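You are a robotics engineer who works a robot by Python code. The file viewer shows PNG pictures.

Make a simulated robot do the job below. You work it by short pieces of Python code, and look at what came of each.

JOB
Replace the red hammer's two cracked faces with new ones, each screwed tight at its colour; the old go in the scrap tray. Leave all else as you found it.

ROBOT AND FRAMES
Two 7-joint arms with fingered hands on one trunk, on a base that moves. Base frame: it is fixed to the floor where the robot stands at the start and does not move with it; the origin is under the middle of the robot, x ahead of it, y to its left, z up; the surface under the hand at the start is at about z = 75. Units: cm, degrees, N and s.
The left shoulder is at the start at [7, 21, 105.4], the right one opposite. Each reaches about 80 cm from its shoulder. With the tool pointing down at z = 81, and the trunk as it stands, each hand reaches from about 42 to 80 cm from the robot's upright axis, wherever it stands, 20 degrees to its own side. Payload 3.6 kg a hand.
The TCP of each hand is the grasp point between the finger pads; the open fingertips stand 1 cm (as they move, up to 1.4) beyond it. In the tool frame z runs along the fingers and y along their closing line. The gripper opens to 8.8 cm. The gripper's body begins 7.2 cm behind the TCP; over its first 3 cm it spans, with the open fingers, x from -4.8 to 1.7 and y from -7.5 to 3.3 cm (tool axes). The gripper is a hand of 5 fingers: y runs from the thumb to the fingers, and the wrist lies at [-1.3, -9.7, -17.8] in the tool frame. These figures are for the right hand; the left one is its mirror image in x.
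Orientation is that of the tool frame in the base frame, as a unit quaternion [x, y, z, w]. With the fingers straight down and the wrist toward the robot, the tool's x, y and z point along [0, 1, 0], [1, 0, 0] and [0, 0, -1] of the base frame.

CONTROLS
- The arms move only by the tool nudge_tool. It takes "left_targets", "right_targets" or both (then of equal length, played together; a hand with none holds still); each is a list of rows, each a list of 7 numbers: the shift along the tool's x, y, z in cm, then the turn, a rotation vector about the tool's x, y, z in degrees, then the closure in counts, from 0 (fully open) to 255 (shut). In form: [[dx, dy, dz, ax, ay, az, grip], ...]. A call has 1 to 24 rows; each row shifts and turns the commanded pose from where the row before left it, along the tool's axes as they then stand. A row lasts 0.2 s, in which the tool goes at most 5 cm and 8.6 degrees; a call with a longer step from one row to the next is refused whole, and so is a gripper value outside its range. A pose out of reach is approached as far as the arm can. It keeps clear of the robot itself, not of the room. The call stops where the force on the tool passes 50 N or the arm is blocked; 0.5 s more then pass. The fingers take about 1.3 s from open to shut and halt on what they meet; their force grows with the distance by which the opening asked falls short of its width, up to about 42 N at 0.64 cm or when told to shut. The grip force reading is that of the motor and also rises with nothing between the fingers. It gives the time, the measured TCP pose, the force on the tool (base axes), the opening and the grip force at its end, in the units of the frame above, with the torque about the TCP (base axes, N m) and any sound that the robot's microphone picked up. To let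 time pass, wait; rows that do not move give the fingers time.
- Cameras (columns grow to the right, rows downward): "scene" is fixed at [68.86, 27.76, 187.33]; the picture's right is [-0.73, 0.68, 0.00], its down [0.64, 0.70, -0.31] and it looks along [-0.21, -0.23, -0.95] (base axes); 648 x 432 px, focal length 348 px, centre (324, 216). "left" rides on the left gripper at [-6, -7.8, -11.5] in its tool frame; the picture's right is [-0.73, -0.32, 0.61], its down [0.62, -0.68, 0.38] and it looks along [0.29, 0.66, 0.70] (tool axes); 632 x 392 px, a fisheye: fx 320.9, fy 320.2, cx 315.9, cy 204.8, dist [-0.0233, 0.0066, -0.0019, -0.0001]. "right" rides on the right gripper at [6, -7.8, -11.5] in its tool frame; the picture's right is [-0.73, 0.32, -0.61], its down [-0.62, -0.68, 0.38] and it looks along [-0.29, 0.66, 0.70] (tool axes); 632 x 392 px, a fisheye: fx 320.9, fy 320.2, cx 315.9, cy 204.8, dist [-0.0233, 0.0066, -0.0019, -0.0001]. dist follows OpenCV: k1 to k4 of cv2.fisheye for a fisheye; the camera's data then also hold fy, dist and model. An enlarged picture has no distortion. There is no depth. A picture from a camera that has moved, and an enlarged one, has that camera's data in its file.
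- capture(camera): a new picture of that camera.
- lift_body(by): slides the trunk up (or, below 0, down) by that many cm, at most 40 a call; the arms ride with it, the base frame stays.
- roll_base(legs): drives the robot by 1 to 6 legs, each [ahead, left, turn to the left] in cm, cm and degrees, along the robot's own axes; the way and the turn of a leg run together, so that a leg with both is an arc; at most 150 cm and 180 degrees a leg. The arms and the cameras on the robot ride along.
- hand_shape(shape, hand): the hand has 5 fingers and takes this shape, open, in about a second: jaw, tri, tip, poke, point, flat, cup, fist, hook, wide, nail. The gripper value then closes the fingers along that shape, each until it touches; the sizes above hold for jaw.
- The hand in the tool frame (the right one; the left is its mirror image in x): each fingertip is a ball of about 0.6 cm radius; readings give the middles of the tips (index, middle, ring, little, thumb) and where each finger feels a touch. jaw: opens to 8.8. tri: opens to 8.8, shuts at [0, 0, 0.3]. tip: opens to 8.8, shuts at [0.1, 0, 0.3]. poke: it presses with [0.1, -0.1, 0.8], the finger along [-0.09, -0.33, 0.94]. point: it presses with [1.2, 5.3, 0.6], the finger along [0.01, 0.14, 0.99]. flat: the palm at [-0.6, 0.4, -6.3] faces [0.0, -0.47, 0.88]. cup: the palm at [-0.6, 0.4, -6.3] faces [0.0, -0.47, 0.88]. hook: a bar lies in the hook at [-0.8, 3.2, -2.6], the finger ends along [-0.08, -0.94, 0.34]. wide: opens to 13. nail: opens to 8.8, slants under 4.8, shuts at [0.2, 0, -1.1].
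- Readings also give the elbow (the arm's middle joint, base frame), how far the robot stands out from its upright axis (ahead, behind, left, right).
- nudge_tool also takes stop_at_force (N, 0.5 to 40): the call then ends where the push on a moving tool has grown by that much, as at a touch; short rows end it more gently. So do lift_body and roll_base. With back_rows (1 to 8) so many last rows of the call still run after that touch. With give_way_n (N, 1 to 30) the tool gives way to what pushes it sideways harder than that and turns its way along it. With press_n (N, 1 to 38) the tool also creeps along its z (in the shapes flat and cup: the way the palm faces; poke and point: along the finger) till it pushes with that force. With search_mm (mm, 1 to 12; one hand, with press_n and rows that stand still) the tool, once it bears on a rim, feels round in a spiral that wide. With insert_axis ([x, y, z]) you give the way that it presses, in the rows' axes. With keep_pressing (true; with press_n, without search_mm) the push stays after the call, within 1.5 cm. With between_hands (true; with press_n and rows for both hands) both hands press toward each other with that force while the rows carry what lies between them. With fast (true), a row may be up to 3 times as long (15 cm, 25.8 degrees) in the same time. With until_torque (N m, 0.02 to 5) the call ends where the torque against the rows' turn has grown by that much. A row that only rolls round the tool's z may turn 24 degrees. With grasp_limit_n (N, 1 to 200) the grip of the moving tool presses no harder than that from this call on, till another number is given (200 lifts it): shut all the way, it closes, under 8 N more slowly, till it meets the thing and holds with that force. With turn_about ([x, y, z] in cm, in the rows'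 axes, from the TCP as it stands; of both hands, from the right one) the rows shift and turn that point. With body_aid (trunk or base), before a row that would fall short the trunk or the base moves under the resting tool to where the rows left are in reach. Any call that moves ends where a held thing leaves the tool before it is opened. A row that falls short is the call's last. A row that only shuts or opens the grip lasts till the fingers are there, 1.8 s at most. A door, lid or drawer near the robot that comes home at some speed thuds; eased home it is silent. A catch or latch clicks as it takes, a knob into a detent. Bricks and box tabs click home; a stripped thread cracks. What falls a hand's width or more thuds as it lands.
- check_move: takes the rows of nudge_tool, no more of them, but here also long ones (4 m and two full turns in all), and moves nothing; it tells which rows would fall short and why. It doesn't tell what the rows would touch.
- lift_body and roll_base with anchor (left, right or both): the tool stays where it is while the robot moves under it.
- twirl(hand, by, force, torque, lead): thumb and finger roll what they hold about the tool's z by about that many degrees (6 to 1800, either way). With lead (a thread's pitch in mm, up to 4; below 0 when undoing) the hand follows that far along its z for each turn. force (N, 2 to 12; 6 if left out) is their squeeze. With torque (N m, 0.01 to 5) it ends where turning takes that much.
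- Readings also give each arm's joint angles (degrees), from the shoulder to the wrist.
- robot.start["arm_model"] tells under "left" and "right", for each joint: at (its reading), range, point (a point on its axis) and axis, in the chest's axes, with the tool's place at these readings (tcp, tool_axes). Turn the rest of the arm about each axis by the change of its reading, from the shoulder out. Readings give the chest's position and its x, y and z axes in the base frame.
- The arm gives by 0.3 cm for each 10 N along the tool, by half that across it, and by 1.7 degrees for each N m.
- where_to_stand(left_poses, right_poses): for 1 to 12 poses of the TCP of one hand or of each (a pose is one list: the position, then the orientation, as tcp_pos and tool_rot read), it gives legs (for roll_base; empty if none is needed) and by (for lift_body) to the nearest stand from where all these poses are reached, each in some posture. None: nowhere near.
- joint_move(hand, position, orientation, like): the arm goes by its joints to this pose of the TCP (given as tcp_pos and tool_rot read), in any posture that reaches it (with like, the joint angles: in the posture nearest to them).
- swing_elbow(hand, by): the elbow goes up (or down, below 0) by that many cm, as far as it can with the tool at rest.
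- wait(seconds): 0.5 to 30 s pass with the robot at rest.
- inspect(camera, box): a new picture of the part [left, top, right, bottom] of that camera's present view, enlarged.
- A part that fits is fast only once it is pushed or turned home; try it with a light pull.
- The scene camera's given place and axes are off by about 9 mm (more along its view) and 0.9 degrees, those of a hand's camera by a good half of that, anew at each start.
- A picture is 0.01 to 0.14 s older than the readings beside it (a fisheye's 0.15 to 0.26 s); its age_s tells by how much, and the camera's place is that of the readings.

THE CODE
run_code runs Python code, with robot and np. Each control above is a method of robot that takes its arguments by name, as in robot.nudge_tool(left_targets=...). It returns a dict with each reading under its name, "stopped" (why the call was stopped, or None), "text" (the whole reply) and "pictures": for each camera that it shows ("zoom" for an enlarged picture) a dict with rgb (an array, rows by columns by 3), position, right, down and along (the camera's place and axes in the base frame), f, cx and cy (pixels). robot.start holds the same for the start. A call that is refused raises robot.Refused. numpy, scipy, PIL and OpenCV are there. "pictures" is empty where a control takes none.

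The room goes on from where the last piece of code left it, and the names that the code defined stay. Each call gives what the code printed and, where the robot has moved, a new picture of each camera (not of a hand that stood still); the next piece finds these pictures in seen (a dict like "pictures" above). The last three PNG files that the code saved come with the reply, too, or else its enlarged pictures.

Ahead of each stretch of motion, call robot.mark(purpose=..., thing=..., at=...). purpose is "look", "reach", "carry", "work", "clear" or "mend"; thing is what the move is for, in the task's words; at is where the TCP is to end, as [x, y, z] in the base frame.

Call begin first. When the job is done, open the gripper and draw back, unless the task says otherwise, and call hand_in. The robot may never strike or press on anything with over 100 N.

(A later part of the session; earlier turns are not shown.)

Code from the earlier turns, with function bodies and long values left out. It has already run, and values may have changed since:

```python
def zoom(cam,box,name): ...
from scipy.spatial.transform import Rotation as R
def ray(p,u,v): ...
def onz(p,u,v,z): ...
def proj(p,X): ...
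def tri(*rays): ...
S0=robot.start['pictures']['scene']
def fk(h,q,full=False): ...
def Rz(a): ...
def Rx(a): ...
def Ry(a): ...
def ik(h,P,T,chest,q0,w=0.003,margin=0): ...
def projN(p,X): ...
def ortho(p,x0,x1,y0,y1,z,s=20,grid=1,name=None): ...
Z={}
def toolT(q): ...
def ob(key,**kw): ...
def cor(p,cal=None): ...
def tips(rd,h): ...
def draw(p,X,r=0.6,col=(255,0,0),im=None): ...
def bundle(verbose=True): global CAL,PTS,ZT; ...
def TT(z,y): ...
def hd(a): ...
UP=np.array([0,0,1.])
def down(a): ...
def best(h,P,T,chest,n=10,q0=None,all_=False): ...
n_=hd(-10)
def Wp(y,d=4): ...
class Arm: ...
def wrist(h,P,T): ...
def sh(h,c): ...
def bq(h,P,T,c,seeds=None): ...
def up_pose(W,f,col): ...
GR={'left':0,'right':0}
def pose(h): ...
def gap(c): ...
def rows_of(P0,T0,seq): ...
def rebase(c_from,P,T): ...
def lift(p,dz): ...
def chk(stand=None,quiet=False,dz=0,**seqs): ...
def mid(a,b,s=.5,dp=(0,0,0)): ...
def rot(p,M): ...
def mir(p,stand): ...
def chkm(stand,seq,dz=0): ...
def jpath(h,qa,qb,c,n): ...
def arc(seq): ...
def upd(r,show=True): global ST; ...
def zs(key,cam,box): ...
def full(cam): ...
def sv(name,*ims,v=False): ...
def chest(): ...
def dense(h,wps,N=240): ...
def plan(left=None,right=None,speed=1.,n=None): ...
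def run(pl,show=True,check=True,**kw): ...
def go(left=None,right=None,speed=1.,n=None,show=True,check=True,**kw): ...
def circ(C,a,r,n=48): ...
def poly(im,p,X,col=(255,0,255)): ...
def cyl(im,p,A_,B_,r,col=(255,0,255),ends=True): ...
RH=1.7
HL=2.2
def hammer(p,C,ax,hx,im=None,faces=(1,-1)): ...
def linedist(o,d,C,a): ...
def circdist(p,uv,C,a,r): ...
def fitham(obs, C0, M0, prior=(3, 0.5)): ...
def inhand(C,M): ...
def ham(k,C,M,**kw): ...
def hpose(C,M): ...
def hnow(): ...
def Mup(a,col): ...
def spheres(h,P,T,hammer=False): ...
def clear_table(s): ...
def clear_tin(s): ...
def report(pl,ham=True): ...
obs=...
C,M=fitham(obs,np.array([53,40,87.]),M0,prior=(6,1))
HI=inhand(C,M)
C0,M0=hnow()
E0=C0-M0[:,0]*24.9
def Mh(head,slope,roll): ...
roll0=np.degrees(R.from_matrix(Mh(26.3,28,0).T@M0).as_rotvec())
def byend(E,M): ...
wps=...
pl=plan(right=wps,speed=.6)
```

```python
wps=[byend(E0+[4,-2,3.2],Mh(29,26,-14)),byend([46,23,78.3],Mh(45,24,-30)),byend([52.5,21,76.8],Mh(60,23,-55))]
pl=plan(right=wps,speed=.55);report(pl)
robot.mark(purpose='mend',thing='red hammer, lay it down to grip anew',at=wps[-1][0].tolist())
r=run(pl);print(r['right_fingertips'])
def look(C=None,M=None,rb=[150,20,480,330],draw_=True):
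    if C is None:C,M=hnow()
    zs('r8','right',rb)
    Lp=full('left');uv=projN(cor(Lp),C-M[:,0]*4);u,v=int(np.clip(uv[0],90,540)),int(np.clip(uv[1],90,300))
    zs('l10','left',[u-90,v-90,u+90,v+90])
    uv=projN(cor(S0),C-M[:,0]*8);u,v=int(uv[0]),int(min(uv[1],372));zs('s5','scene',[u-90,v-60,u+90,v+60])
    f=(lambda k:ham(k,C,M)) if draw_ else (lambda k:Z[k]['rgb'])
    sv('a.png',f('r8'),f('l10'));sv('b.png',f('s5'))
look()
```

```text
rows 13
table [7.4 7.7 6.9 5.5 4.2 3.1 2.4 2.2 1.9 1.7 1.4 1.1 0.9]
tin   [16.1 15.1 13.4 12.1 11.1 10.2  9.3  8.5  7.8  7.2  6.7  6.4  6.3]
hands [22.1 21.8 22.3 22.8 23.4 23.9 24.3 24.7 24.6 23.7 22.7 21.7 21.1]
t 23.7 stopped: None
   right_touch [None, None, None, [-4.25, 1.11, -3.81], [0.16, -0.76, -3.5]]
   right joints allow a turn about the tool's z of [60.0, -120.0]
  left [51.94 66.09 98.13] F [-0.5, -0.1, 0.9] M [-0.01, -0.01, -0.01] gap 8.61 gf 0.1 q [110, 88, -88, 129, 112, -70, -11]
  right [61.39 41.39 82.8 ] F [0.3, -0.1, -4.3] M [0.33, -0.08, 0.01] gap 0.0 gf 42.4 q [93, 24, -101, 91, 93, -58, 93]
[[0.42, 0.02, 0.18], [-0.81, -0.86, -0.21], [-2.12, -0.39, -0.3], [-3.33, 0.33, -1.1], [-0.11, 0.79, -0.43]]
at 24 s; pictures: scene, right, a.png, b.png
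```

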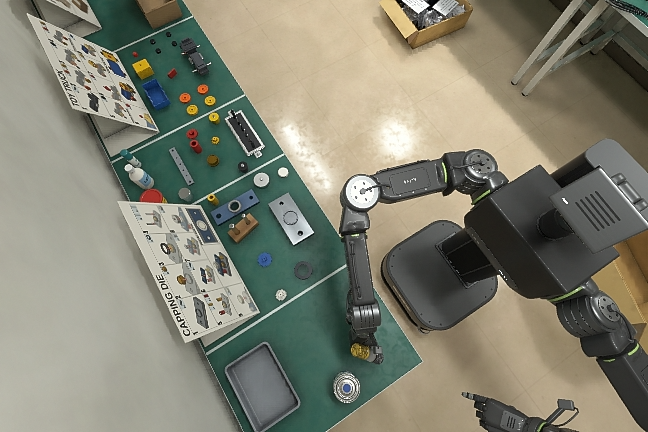

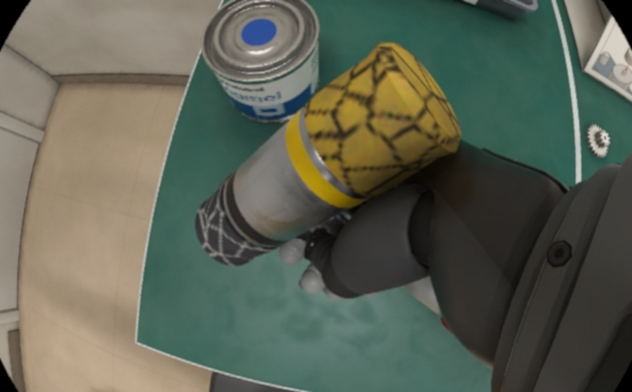

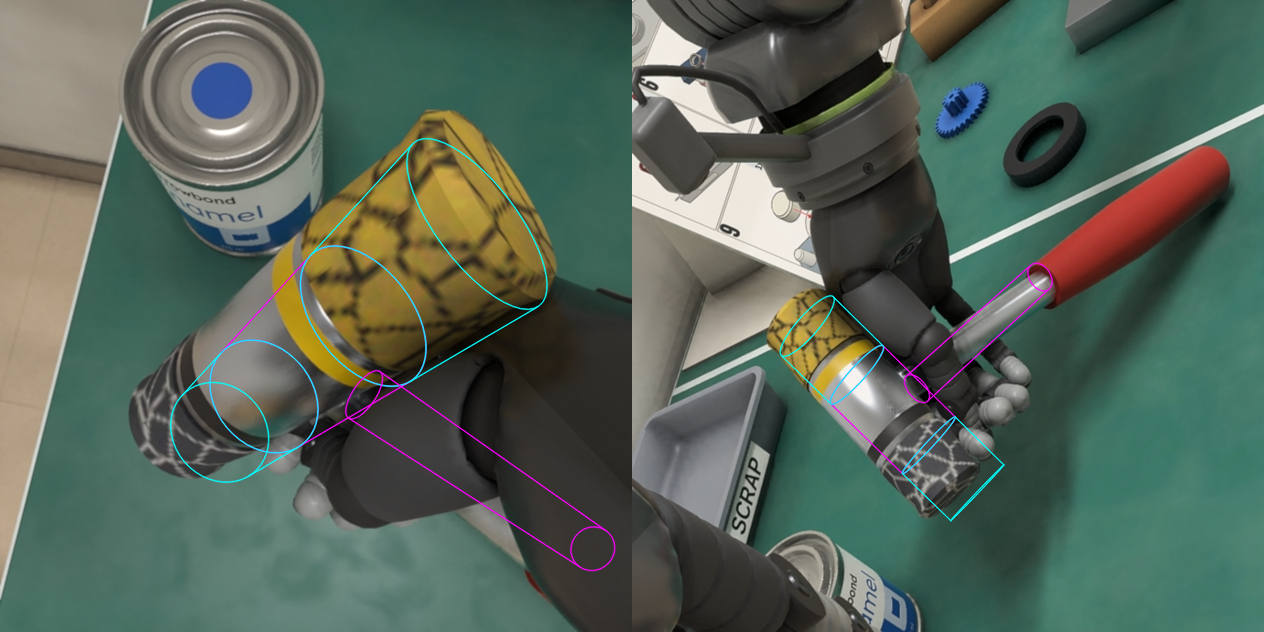

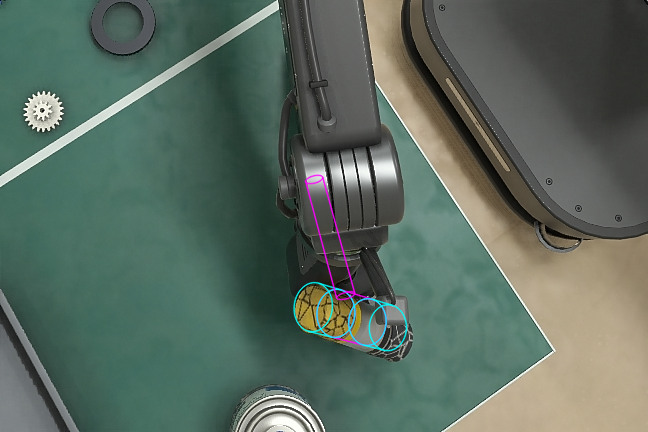

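```python
sv('a.png',zs('r8','right',[185,30,470,290]),zs('l10','left',[290,70,470,220]))
sv('b.png',zs('l11','left',[300,110,400,210]),zs('s5','scene',[335,330,407,378]))
```

```text
at 24 s; pictures: a.png, b.png
```

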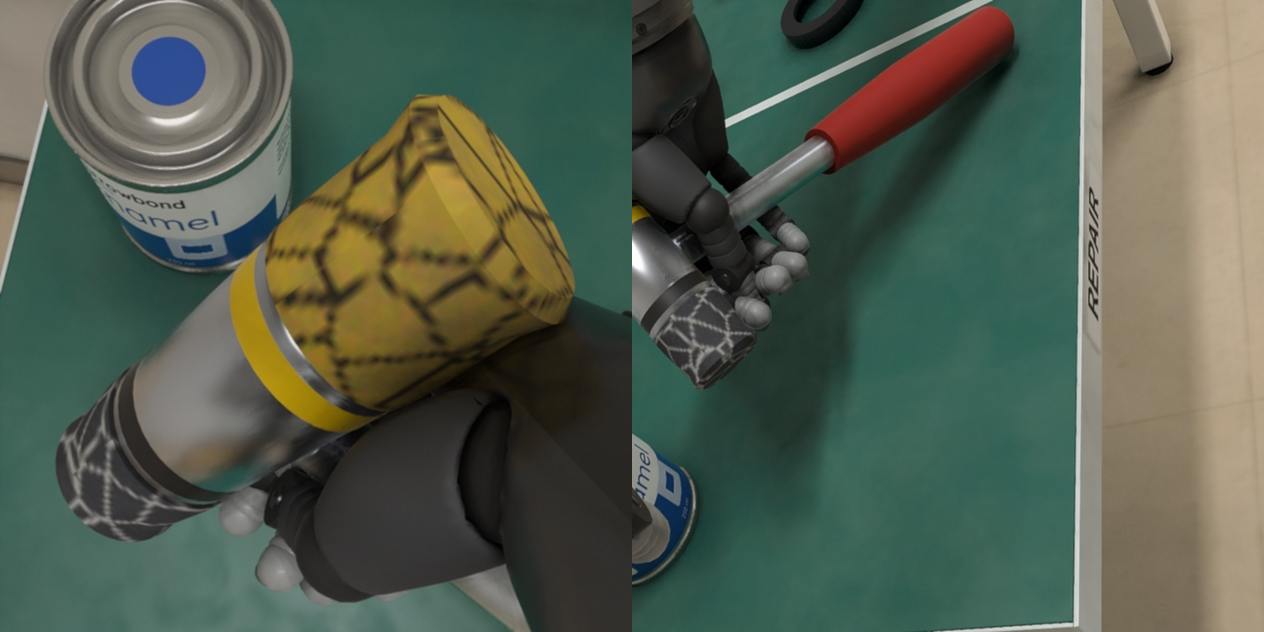

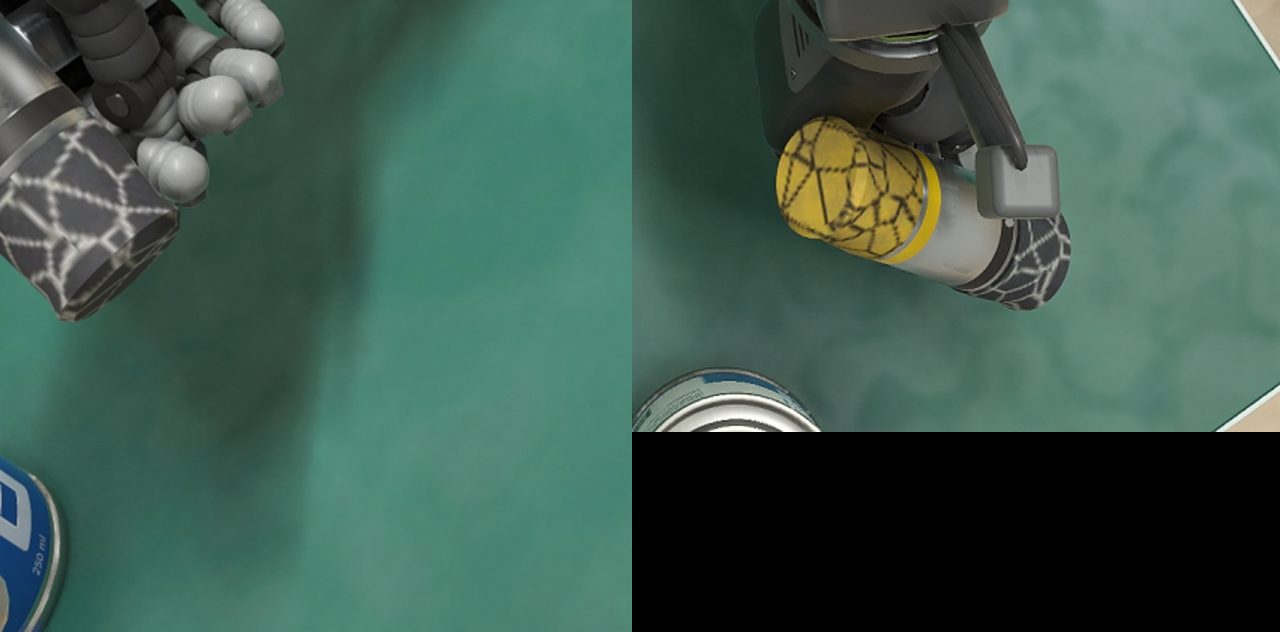

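```python
obs=[('r8','head',[(228,281),(180,325),(140,361),(300,455),(250,484)]),
('r8',('circ',-HL,RH),[(268,250),(272,305),(305,365),(370,407)]),
('l10','shaft',[(172,143),(103,190),(196,170),(110,228)]),('l10',('pt',(-11.4,0,0)),[(190,150)]),('l10',('pt',(-24.9,0,0)),[(360,32)]),
('l11',('circ',HL,RH),[(10,178),(50,138),(85,118)]),
('s5','head',[(273,267),(318,285),(313,162),(338,171)]),('s5',('circ',-HL,RH),[(293,175),(286,225),(258,257)])]
C,M=fitham(obs,*hnow(),prior=(3,.5))
HI=inhand(C,M)
def desc(C,M):
    head=np.degrees(np.arctan2(M[1,0],M[0,0]));sl=np.degrees(np.arcsin(M[2,0]));ro=np.degrees(R.from_matrix(Mh(head,sl,0).T@M).as_rotvec()[0])
    print('C',C,'heading %.1f slope %.1f roll %.1f'%(head,sl,ro),'end',C-M[:,0]*24.9);return head,sl,ro
desc(C,M);print(HI[0],'\n',HI[1])
sv('a.png',ham('r8',C,M),ham('l10',C,M));sv('b.png',ham('l11',C,M),ham('s5',C,M))
```

```text
fit rms 0.045 max 0.14
C [64.38 41.21 87.28] heading 55.0 slope 26.2 roll -50.8 end [51.56 22.92 76.28]
[ 3.21 -0.33 -4.32] 
 [[ 1.    0.04 -0.09]
 [-0.09 -0.03 -1.  ]
 [-0.04  1.   -0.02]]
at 24 s; pictures: a.png, b.png
```

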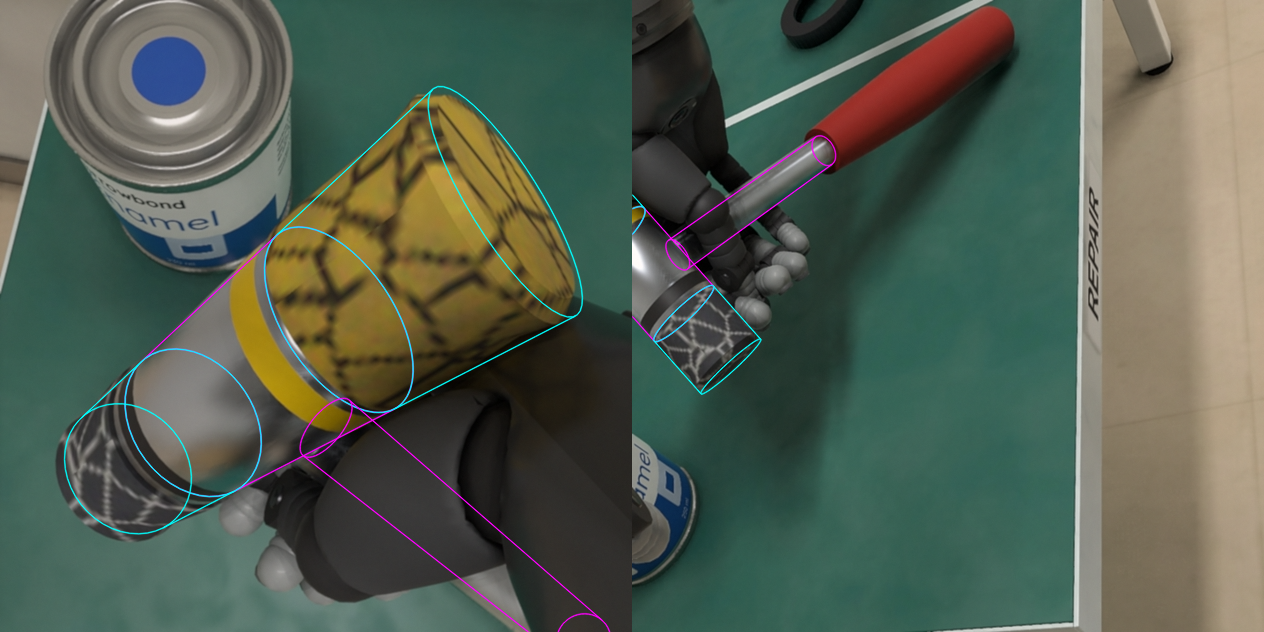

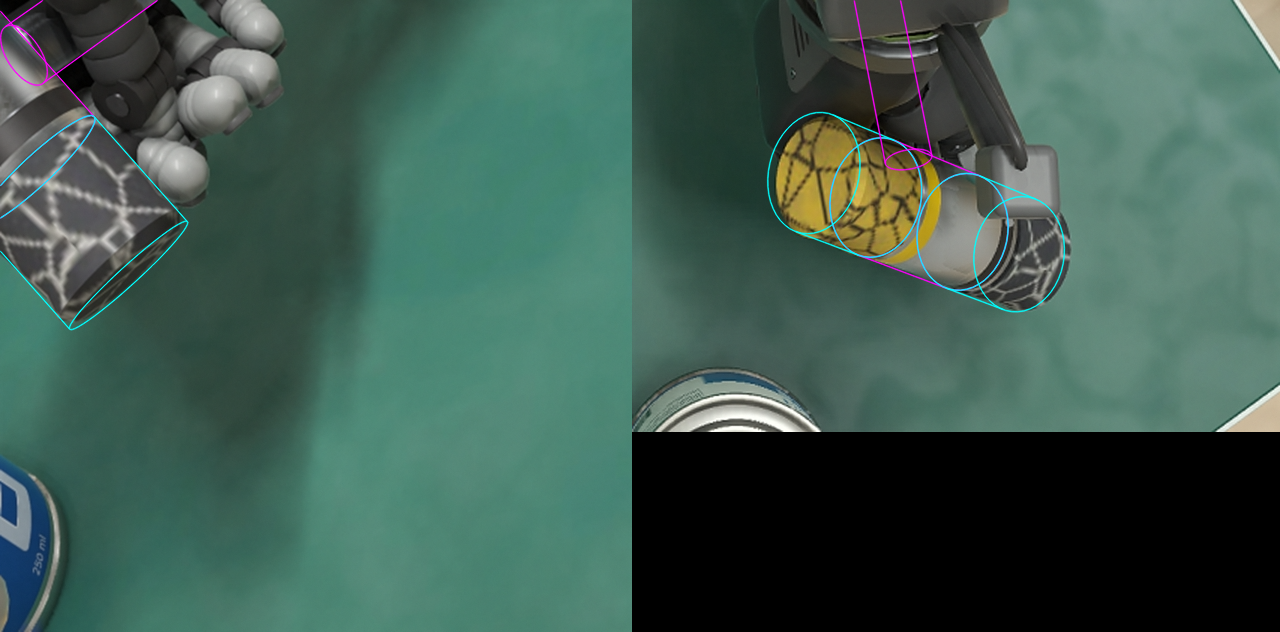

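```python
E=C-M[:,0]*24.9
wps=[byend(E+[.2,-.3,0],Mh(59,23,-72)),byend(E+[.3,-.5,0.02],Mh(63,16.5,-90))]
for w in wps:print(w[0],'z',w[1][:,2],'y',w[1][:,1])
pl=plan(right=wps,speed=.5);report(pl)
robot.mark(purpose='mend',thing='red hammer, stand it on the bench',at=wps[-1][0].tolist())
r=run(pl);print(r['right_fingertips'])
look(rb=[150,10,480,330])
```

```text
[61.76 41.54 80.98] z [-0.07  0.44 -0.9 ] y [ 0.83 -0.47 -0.3 ]
[61.88 41.8  78.4 ] z [ 0.13  0.21 -0.97] y [ 0.84 -0.54 -0.  ]
rows 11
table [0.5 0.5 0.4 0.4 0.4 0.4 0.4 0.4 0.3 0.3 0.3]
tin   [6.  5.8 5.7 5.6 5.5 5.5 5.5 5.5 5.5 5.5 5.6]
hands [20.6 19.8 18.9 18.1 17.2 16.4 15.7 15.  14.6 14.3 14.2]
t 27.3 stopped: None
   right_touch [[0.84, 1.0, -3.24], None, None, None, [-0.02, -0.45, -3.05]]
   right joints allow a turn about the tool's z of [100.0, -190.0]
  left [51.93 66.11 98.13] F [-0.4, 0.7, 0.3] M [-0.02, -0.01, 0.02] gap 8.61 gf 0.1 q [110, 88, -88, 129, 112, -70, -11]
  right [61.81 41.73 78.47] F [0.6, -0.1, -2.5] M [-0.01, 0.04, -0.02] gap 0.0 gf 41.5 q [98, 10, -117, 103, 51, -72, 134]
[[0.42, 0.02, 0.18], [-0.81, -0.86, -0.21], [-2.12, -0.39, -0.3], [-3.5, 0.1, -1.12], [-0.06, 0.96, -0.52]]
at 27 s; pictures: scene, right, a.png, b.png
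```

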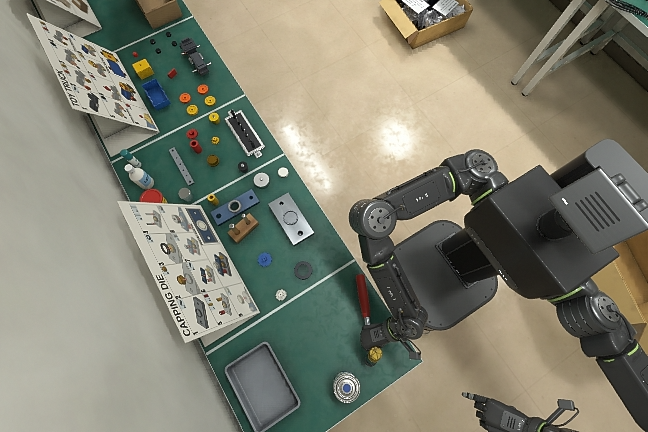

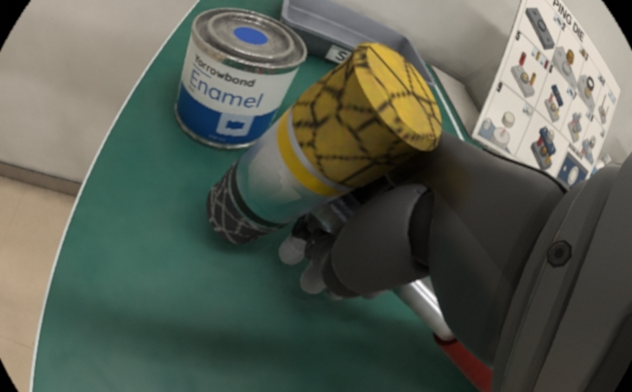

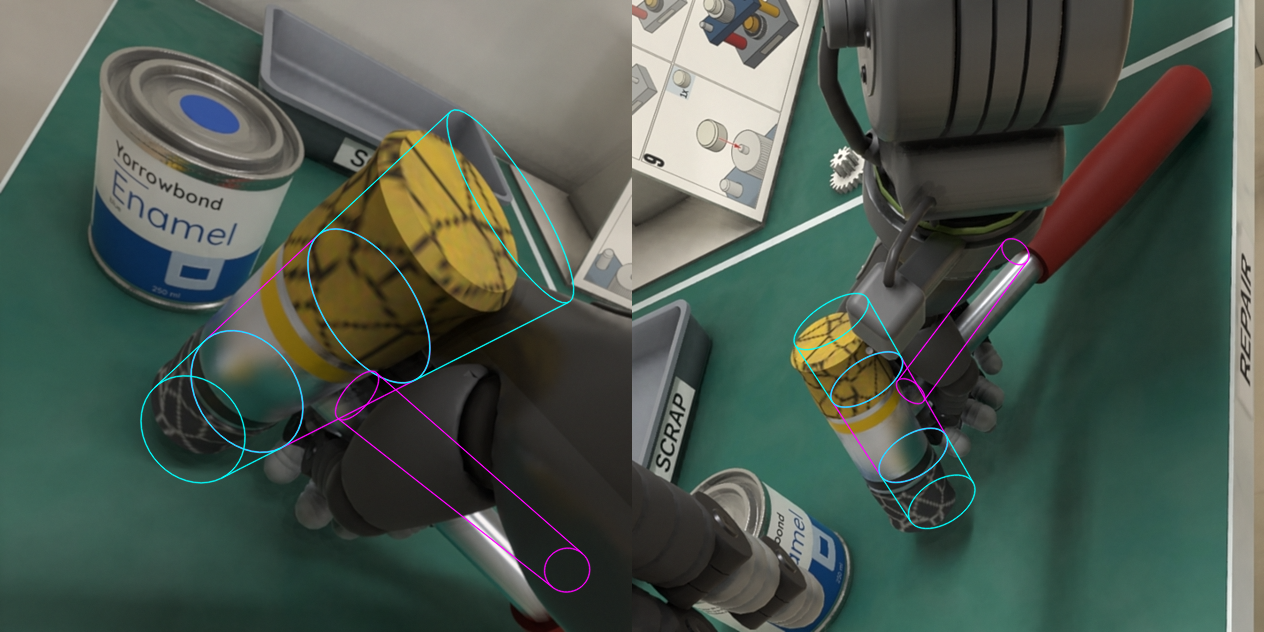

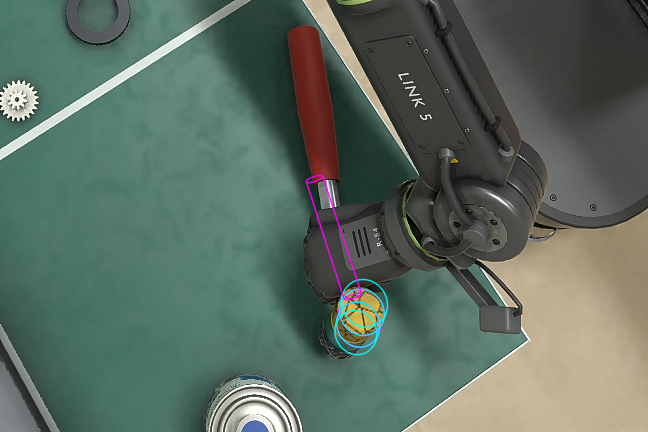

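```python
sv('a.png',zs('r8','right',[195,30,450,260]),zs('l10','left',[290,70,470,220]))
sv('b.png',zs('l11','left',[290,125,375,210]),zs('s5','scene',[340,333,406,377]))
sv('c.png',zs('s6','scene',[320,265,440,345]))
```

```text
at 27 s; pictures: a.png, b.png, c.png
```

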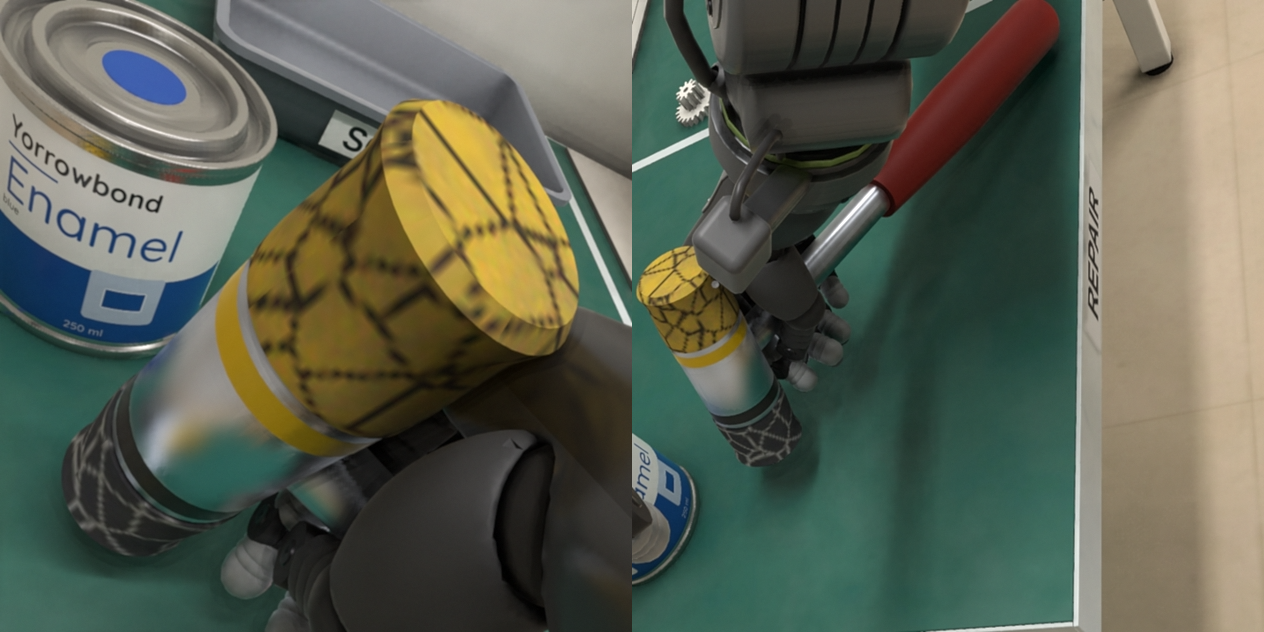

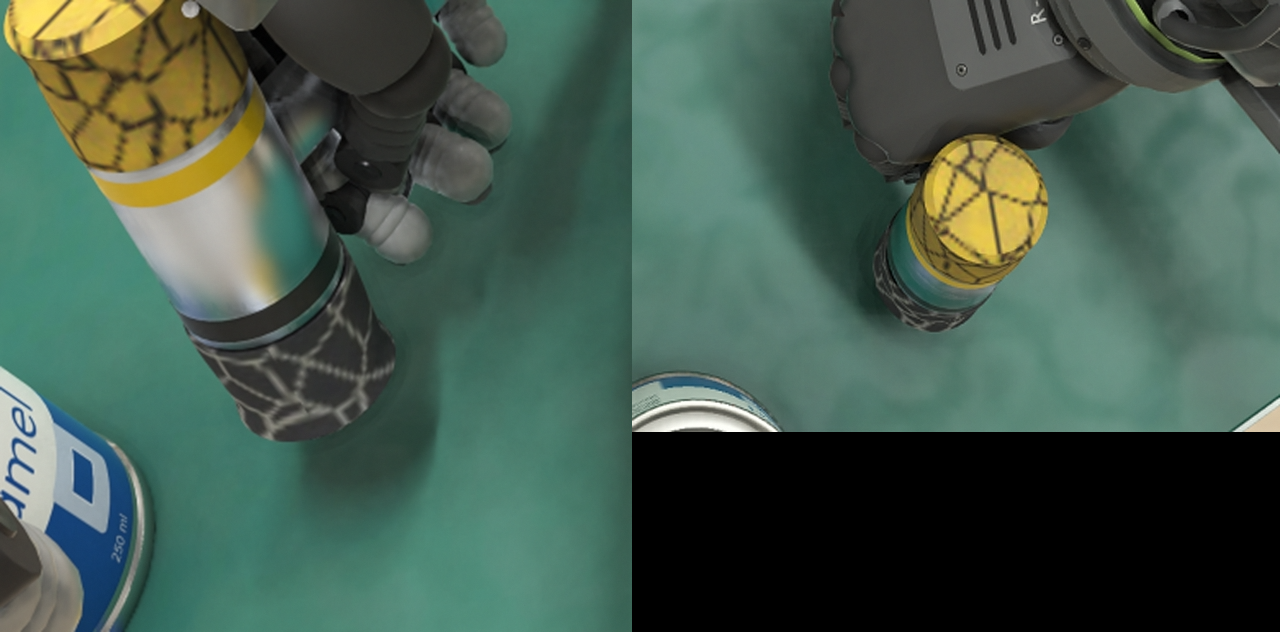

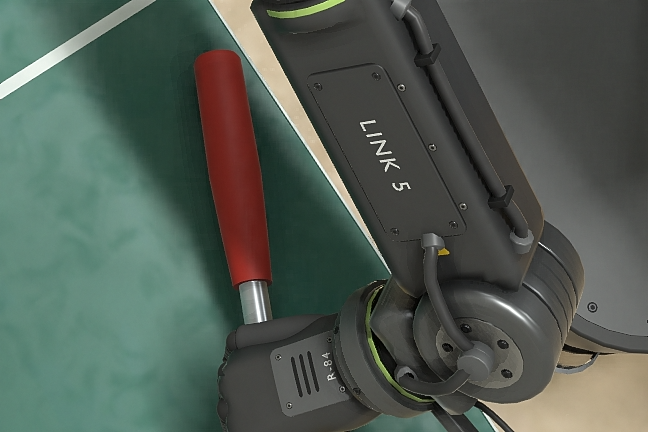

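```python
obs=[('r8','head',[(205,304),(172,337),(137,373),(300,480),(262,502)]),
('r8',('circ',-HL,RH),[(248,265),(252,320),(290,385),(365,437)]),
('l10','shaft',[(236,189),(180,247),(253,213),(190,281)]),('l10',('pt',(-11.4,0,0)),[(247,198)]),
('l11',('circ',HL,RH),[(200,345),(260,346),(315,318),(342,275)]),('l11',('circ',-HL,RH),[(100,171),(160,166),(220,132),(245,90)]),
('l11','head',[(118,222),(165,295),(280,135),(322,210)]),
('s5',('pt',(0,-5.15,0)),[(354,198)]),('s6',('pt',(-11.4,0,0)),[(252,281)]),('s6',('pt',(-24.9,0,0)),[(217,55)])]
C,M=fitham(obs,*hnow(),prior=(3,.5))
HI=inhand(C,M);desc(C,M);print(HI[0],'\n',HI[1]);E=C-M[:,0]*24.9;print('end inward',E@n_-42.62,'lowest rim',circ(C+M[:,1]*5.2,M[:,1],1.7)[:,2].min())
sv('a.png',ham('r8',C,M),ham('l10',C,M));sv('b.png',ham('l11',C,M),ham('s5',C,M))
```

```text
fit rms 0.049 max 0.12
C [63.56 43.59 82.87] heading 53.4 slope 15.4 roll -92.2 end [49.25 24.32 76.24]
[ 3.49  0.53 -3.66] 
 [[ 1.    0.02  0.07]
 [ 0.07  0.05 -1.  ]
 [-0.03  1.    0.05]]
end inward 1.6555344341728357 lowest rim 77.40265396326036
at 27 s; pictures: a.png, b.png
```

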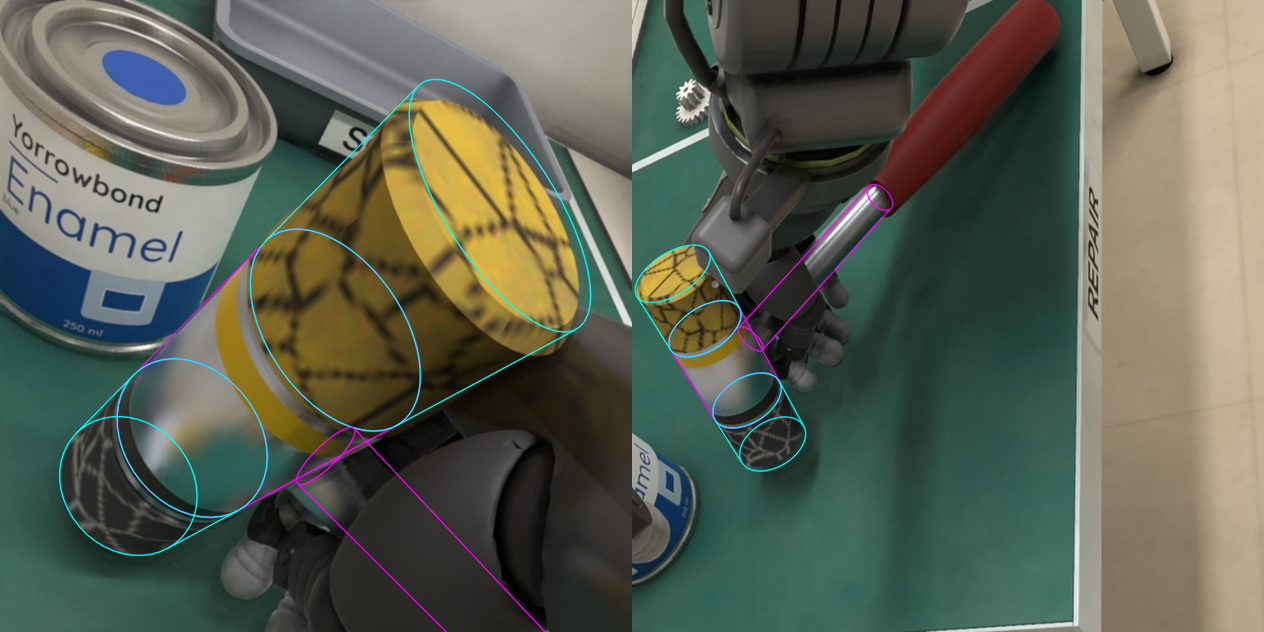

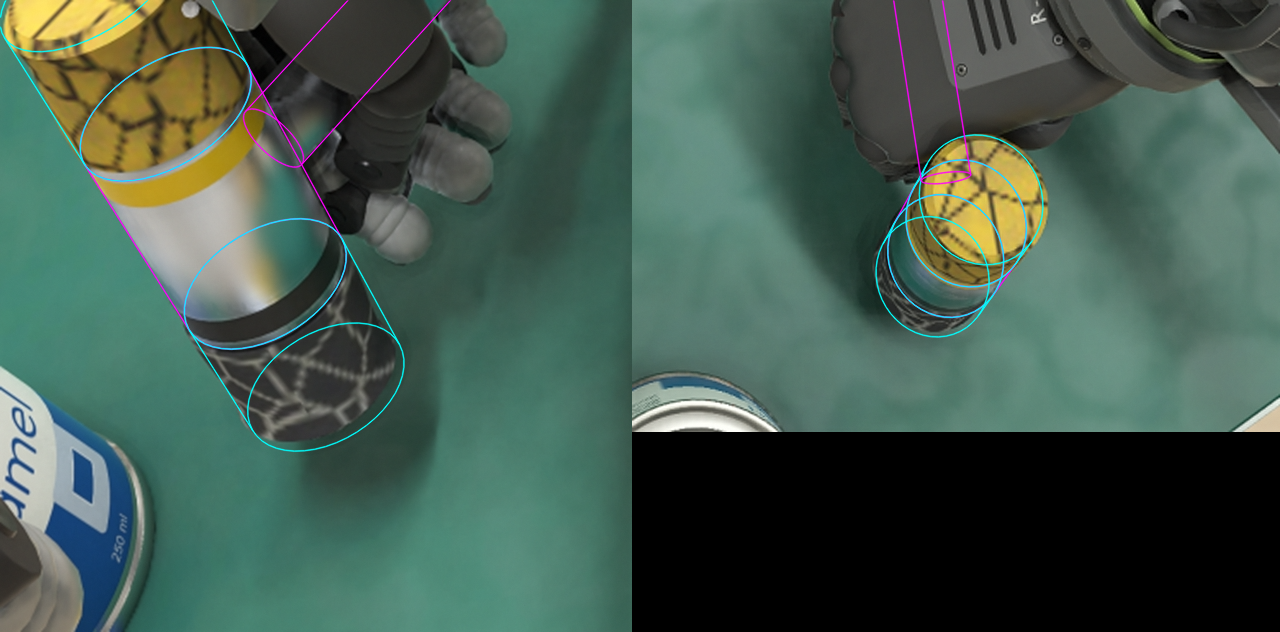

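```python
FL=2.9
w=byend(E,Mh(53.4,9.4,-91));print(w[0],w[1][:,2])
robot.mark(purpose='mend',thing='red hammer, stand it on the bench',at=w[0].tolist())
r=go(right=[w],n=6);print(r['right_fingertips'])
sv('a.png',zs('r8','right',[195,30,450,260]),zs('l11','left',[295,130,380,215]))
sv('b.png',zs('s5','scene',[340,333,406,377]),zs('s6','scene',[320,265,440,345]))
C,M=hnow();sv('c.png',ham('r8',C,M),ham('l11',C,M))
```

```text
[61.81 41.87 76.2 ] [ 0.06  0.13 -0.99]
t 28.9 stopped: None
   right_touch [[0.87, 0.98, -3.49], None, None, None, [0.13, -0.32, -3.18]]
   right joints allow a turn about the tool's z of [80.0, -170.0]
  left [51.88 66.09 98.16] F [0.3, 0.5, -0.3] M [0.01, 0.01, 0.02] gap 8.61 gf 0.2 q [110, 88, -88, 129, 112, -69, -11]
  right [61.88 41.88 76.3 ] F [0.0, 0.3, 0.0] M [-0.03, -0.03, -0.01] gap 0.0 gf 42.4 q [96, 6, -119, 97, 55, -72, 129]
[[0.42, 0.02, 0.18], [-0.81, -0.86, -0.21], [-2.12, -0.39, -0.3], [-3.5, 0.1, -1.12], [-0.06, 0.96, -0.52]]
at 29 s; pictures: scene, right, a.png, b.png, c.png
```

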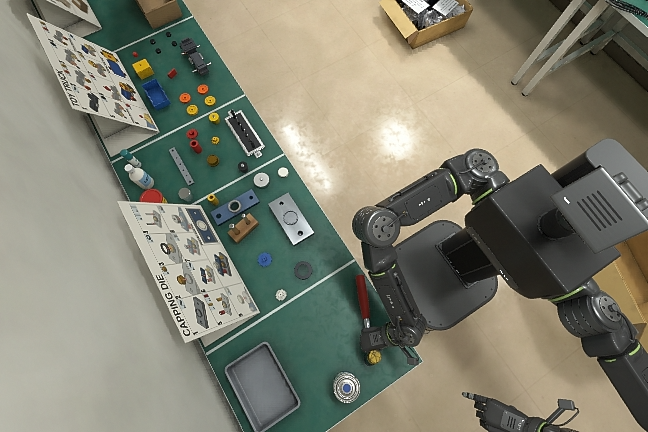

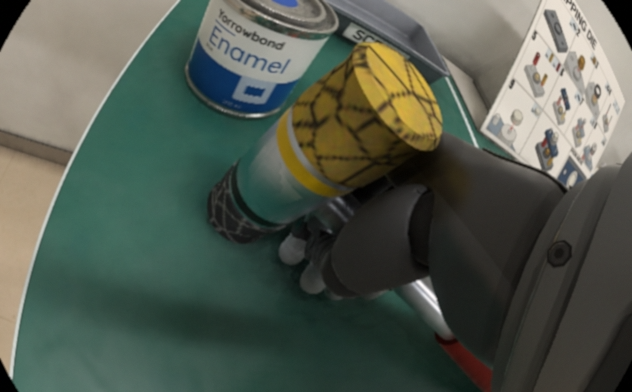

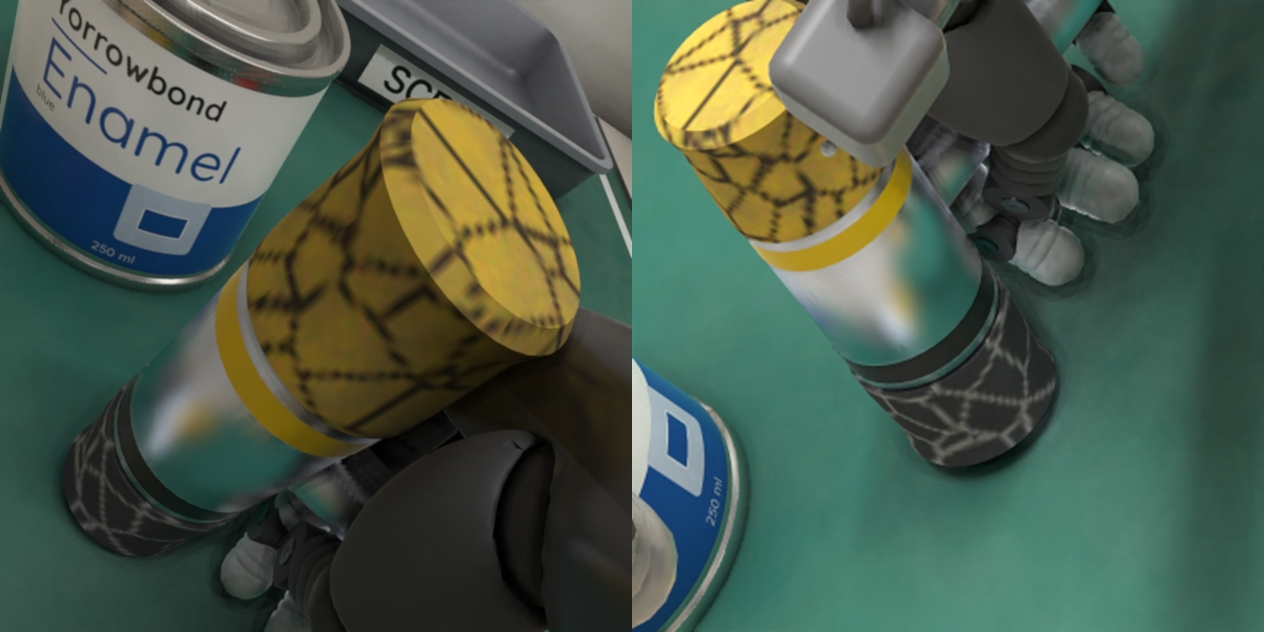

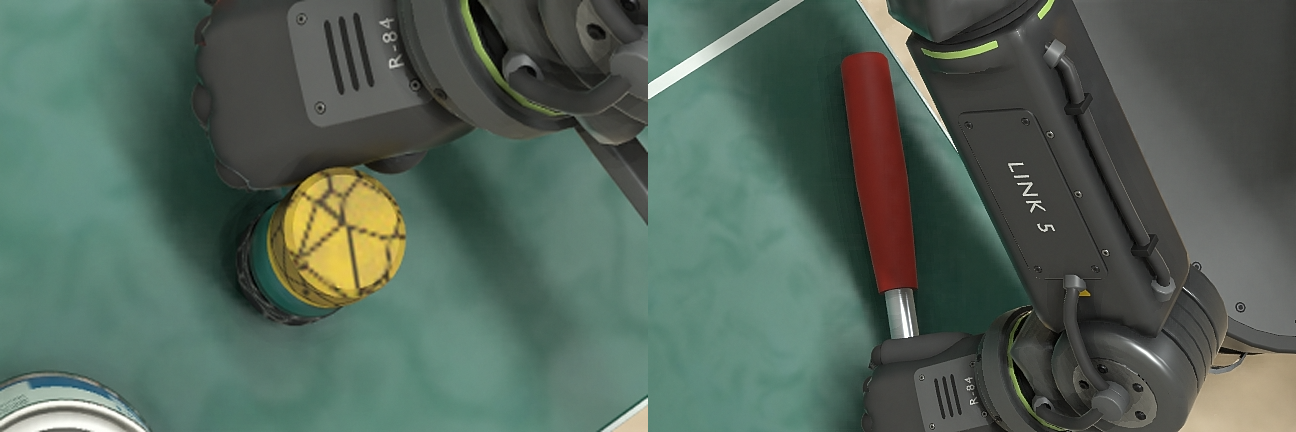

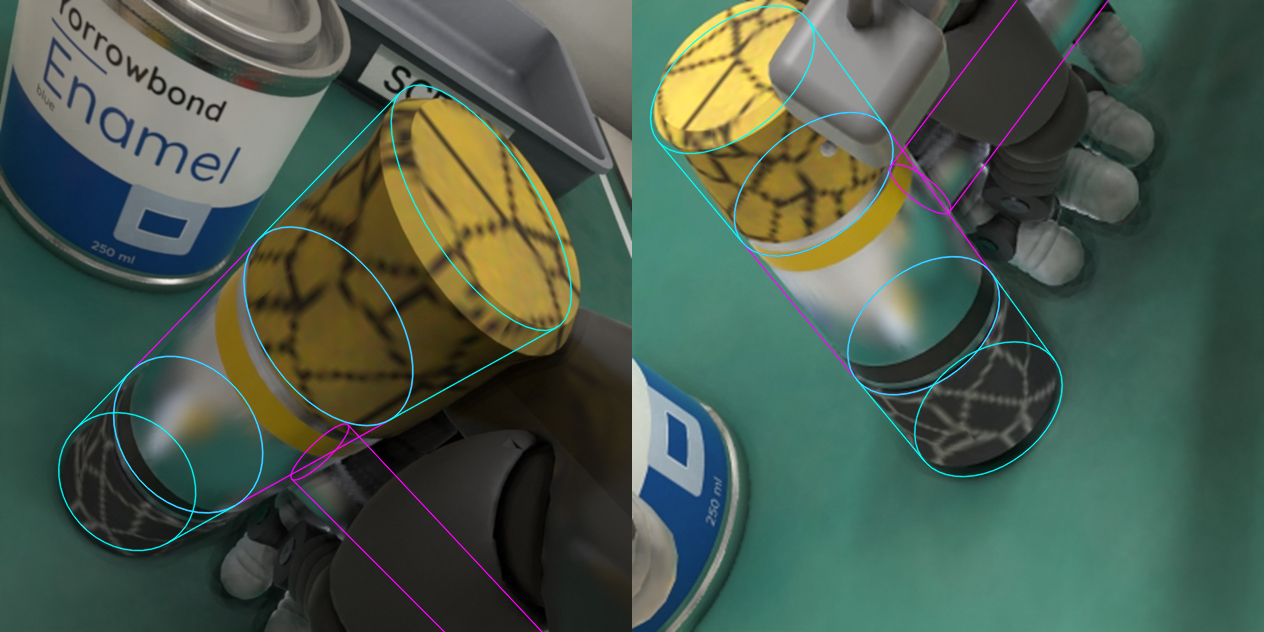

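```python
robot.mark(purpose='mend',thing='red hammer, let go to grip anew',at=(pose('right')[0]+[0,0,.8]).tolist())
rows=[[0,0,0,0,0,0,gap(.6)],[0,0,0,0,0,0,gap(1.0)],[0,0,-.1,0,0,0,gap(1.6)],[0,0,-.2,0,0,0,gap(2.4)],[-.2,0,-.25,0,0,0,gap(3.3)],[-.5,0,-.3,0,0,0,gap(4.2)],[-.8,0,-.2,0,0,0,gap(4.8)]]
r=upd(robot.nudge_tool(right_targets=rows));GR['right']=rows[-1][6];print(r['right_fingertips'])
sv('a.png',zs('r8','right',[150,20,450,300]),zs('l11','left',[295,130,380,215]))
sv('b.png',zs('s5','scene',[340,333,406,377]),zs('s6','scene',[320,265,440,345]))
sv('c.png',ham('r8',C,M),ham('l11',C,M))
```

```text
t 31.7 stopped: None
   right joints allow a turn about the tool's z of [80.0, -180.0]
  left [51.91 66.09 98.15] F [-0.2, 0.8, -0.1] M [0.0, -0.03, -0.03] gap 8.61 gf 0.0 q [110, 88, -88, 129, 112, -69, -11]
  right [60.92 40.49 76.93] F [0.2, 0.2, 1.0] M [-0.01, -0.01, 0.0] gap 4.65 gf 0.0 q [98, 9, -119, 101, 55, -73, 129]
[[0.52, 3.13, 0.35], [-0.89, 3.04, 0.44], [-2.34, 2.95, 0.03], [-3.59, 3.25, -1.01], [-0.06, -3.09, 0.33]]
at 32 s; pictures: scene, right, a.png, b.png, c.png
```

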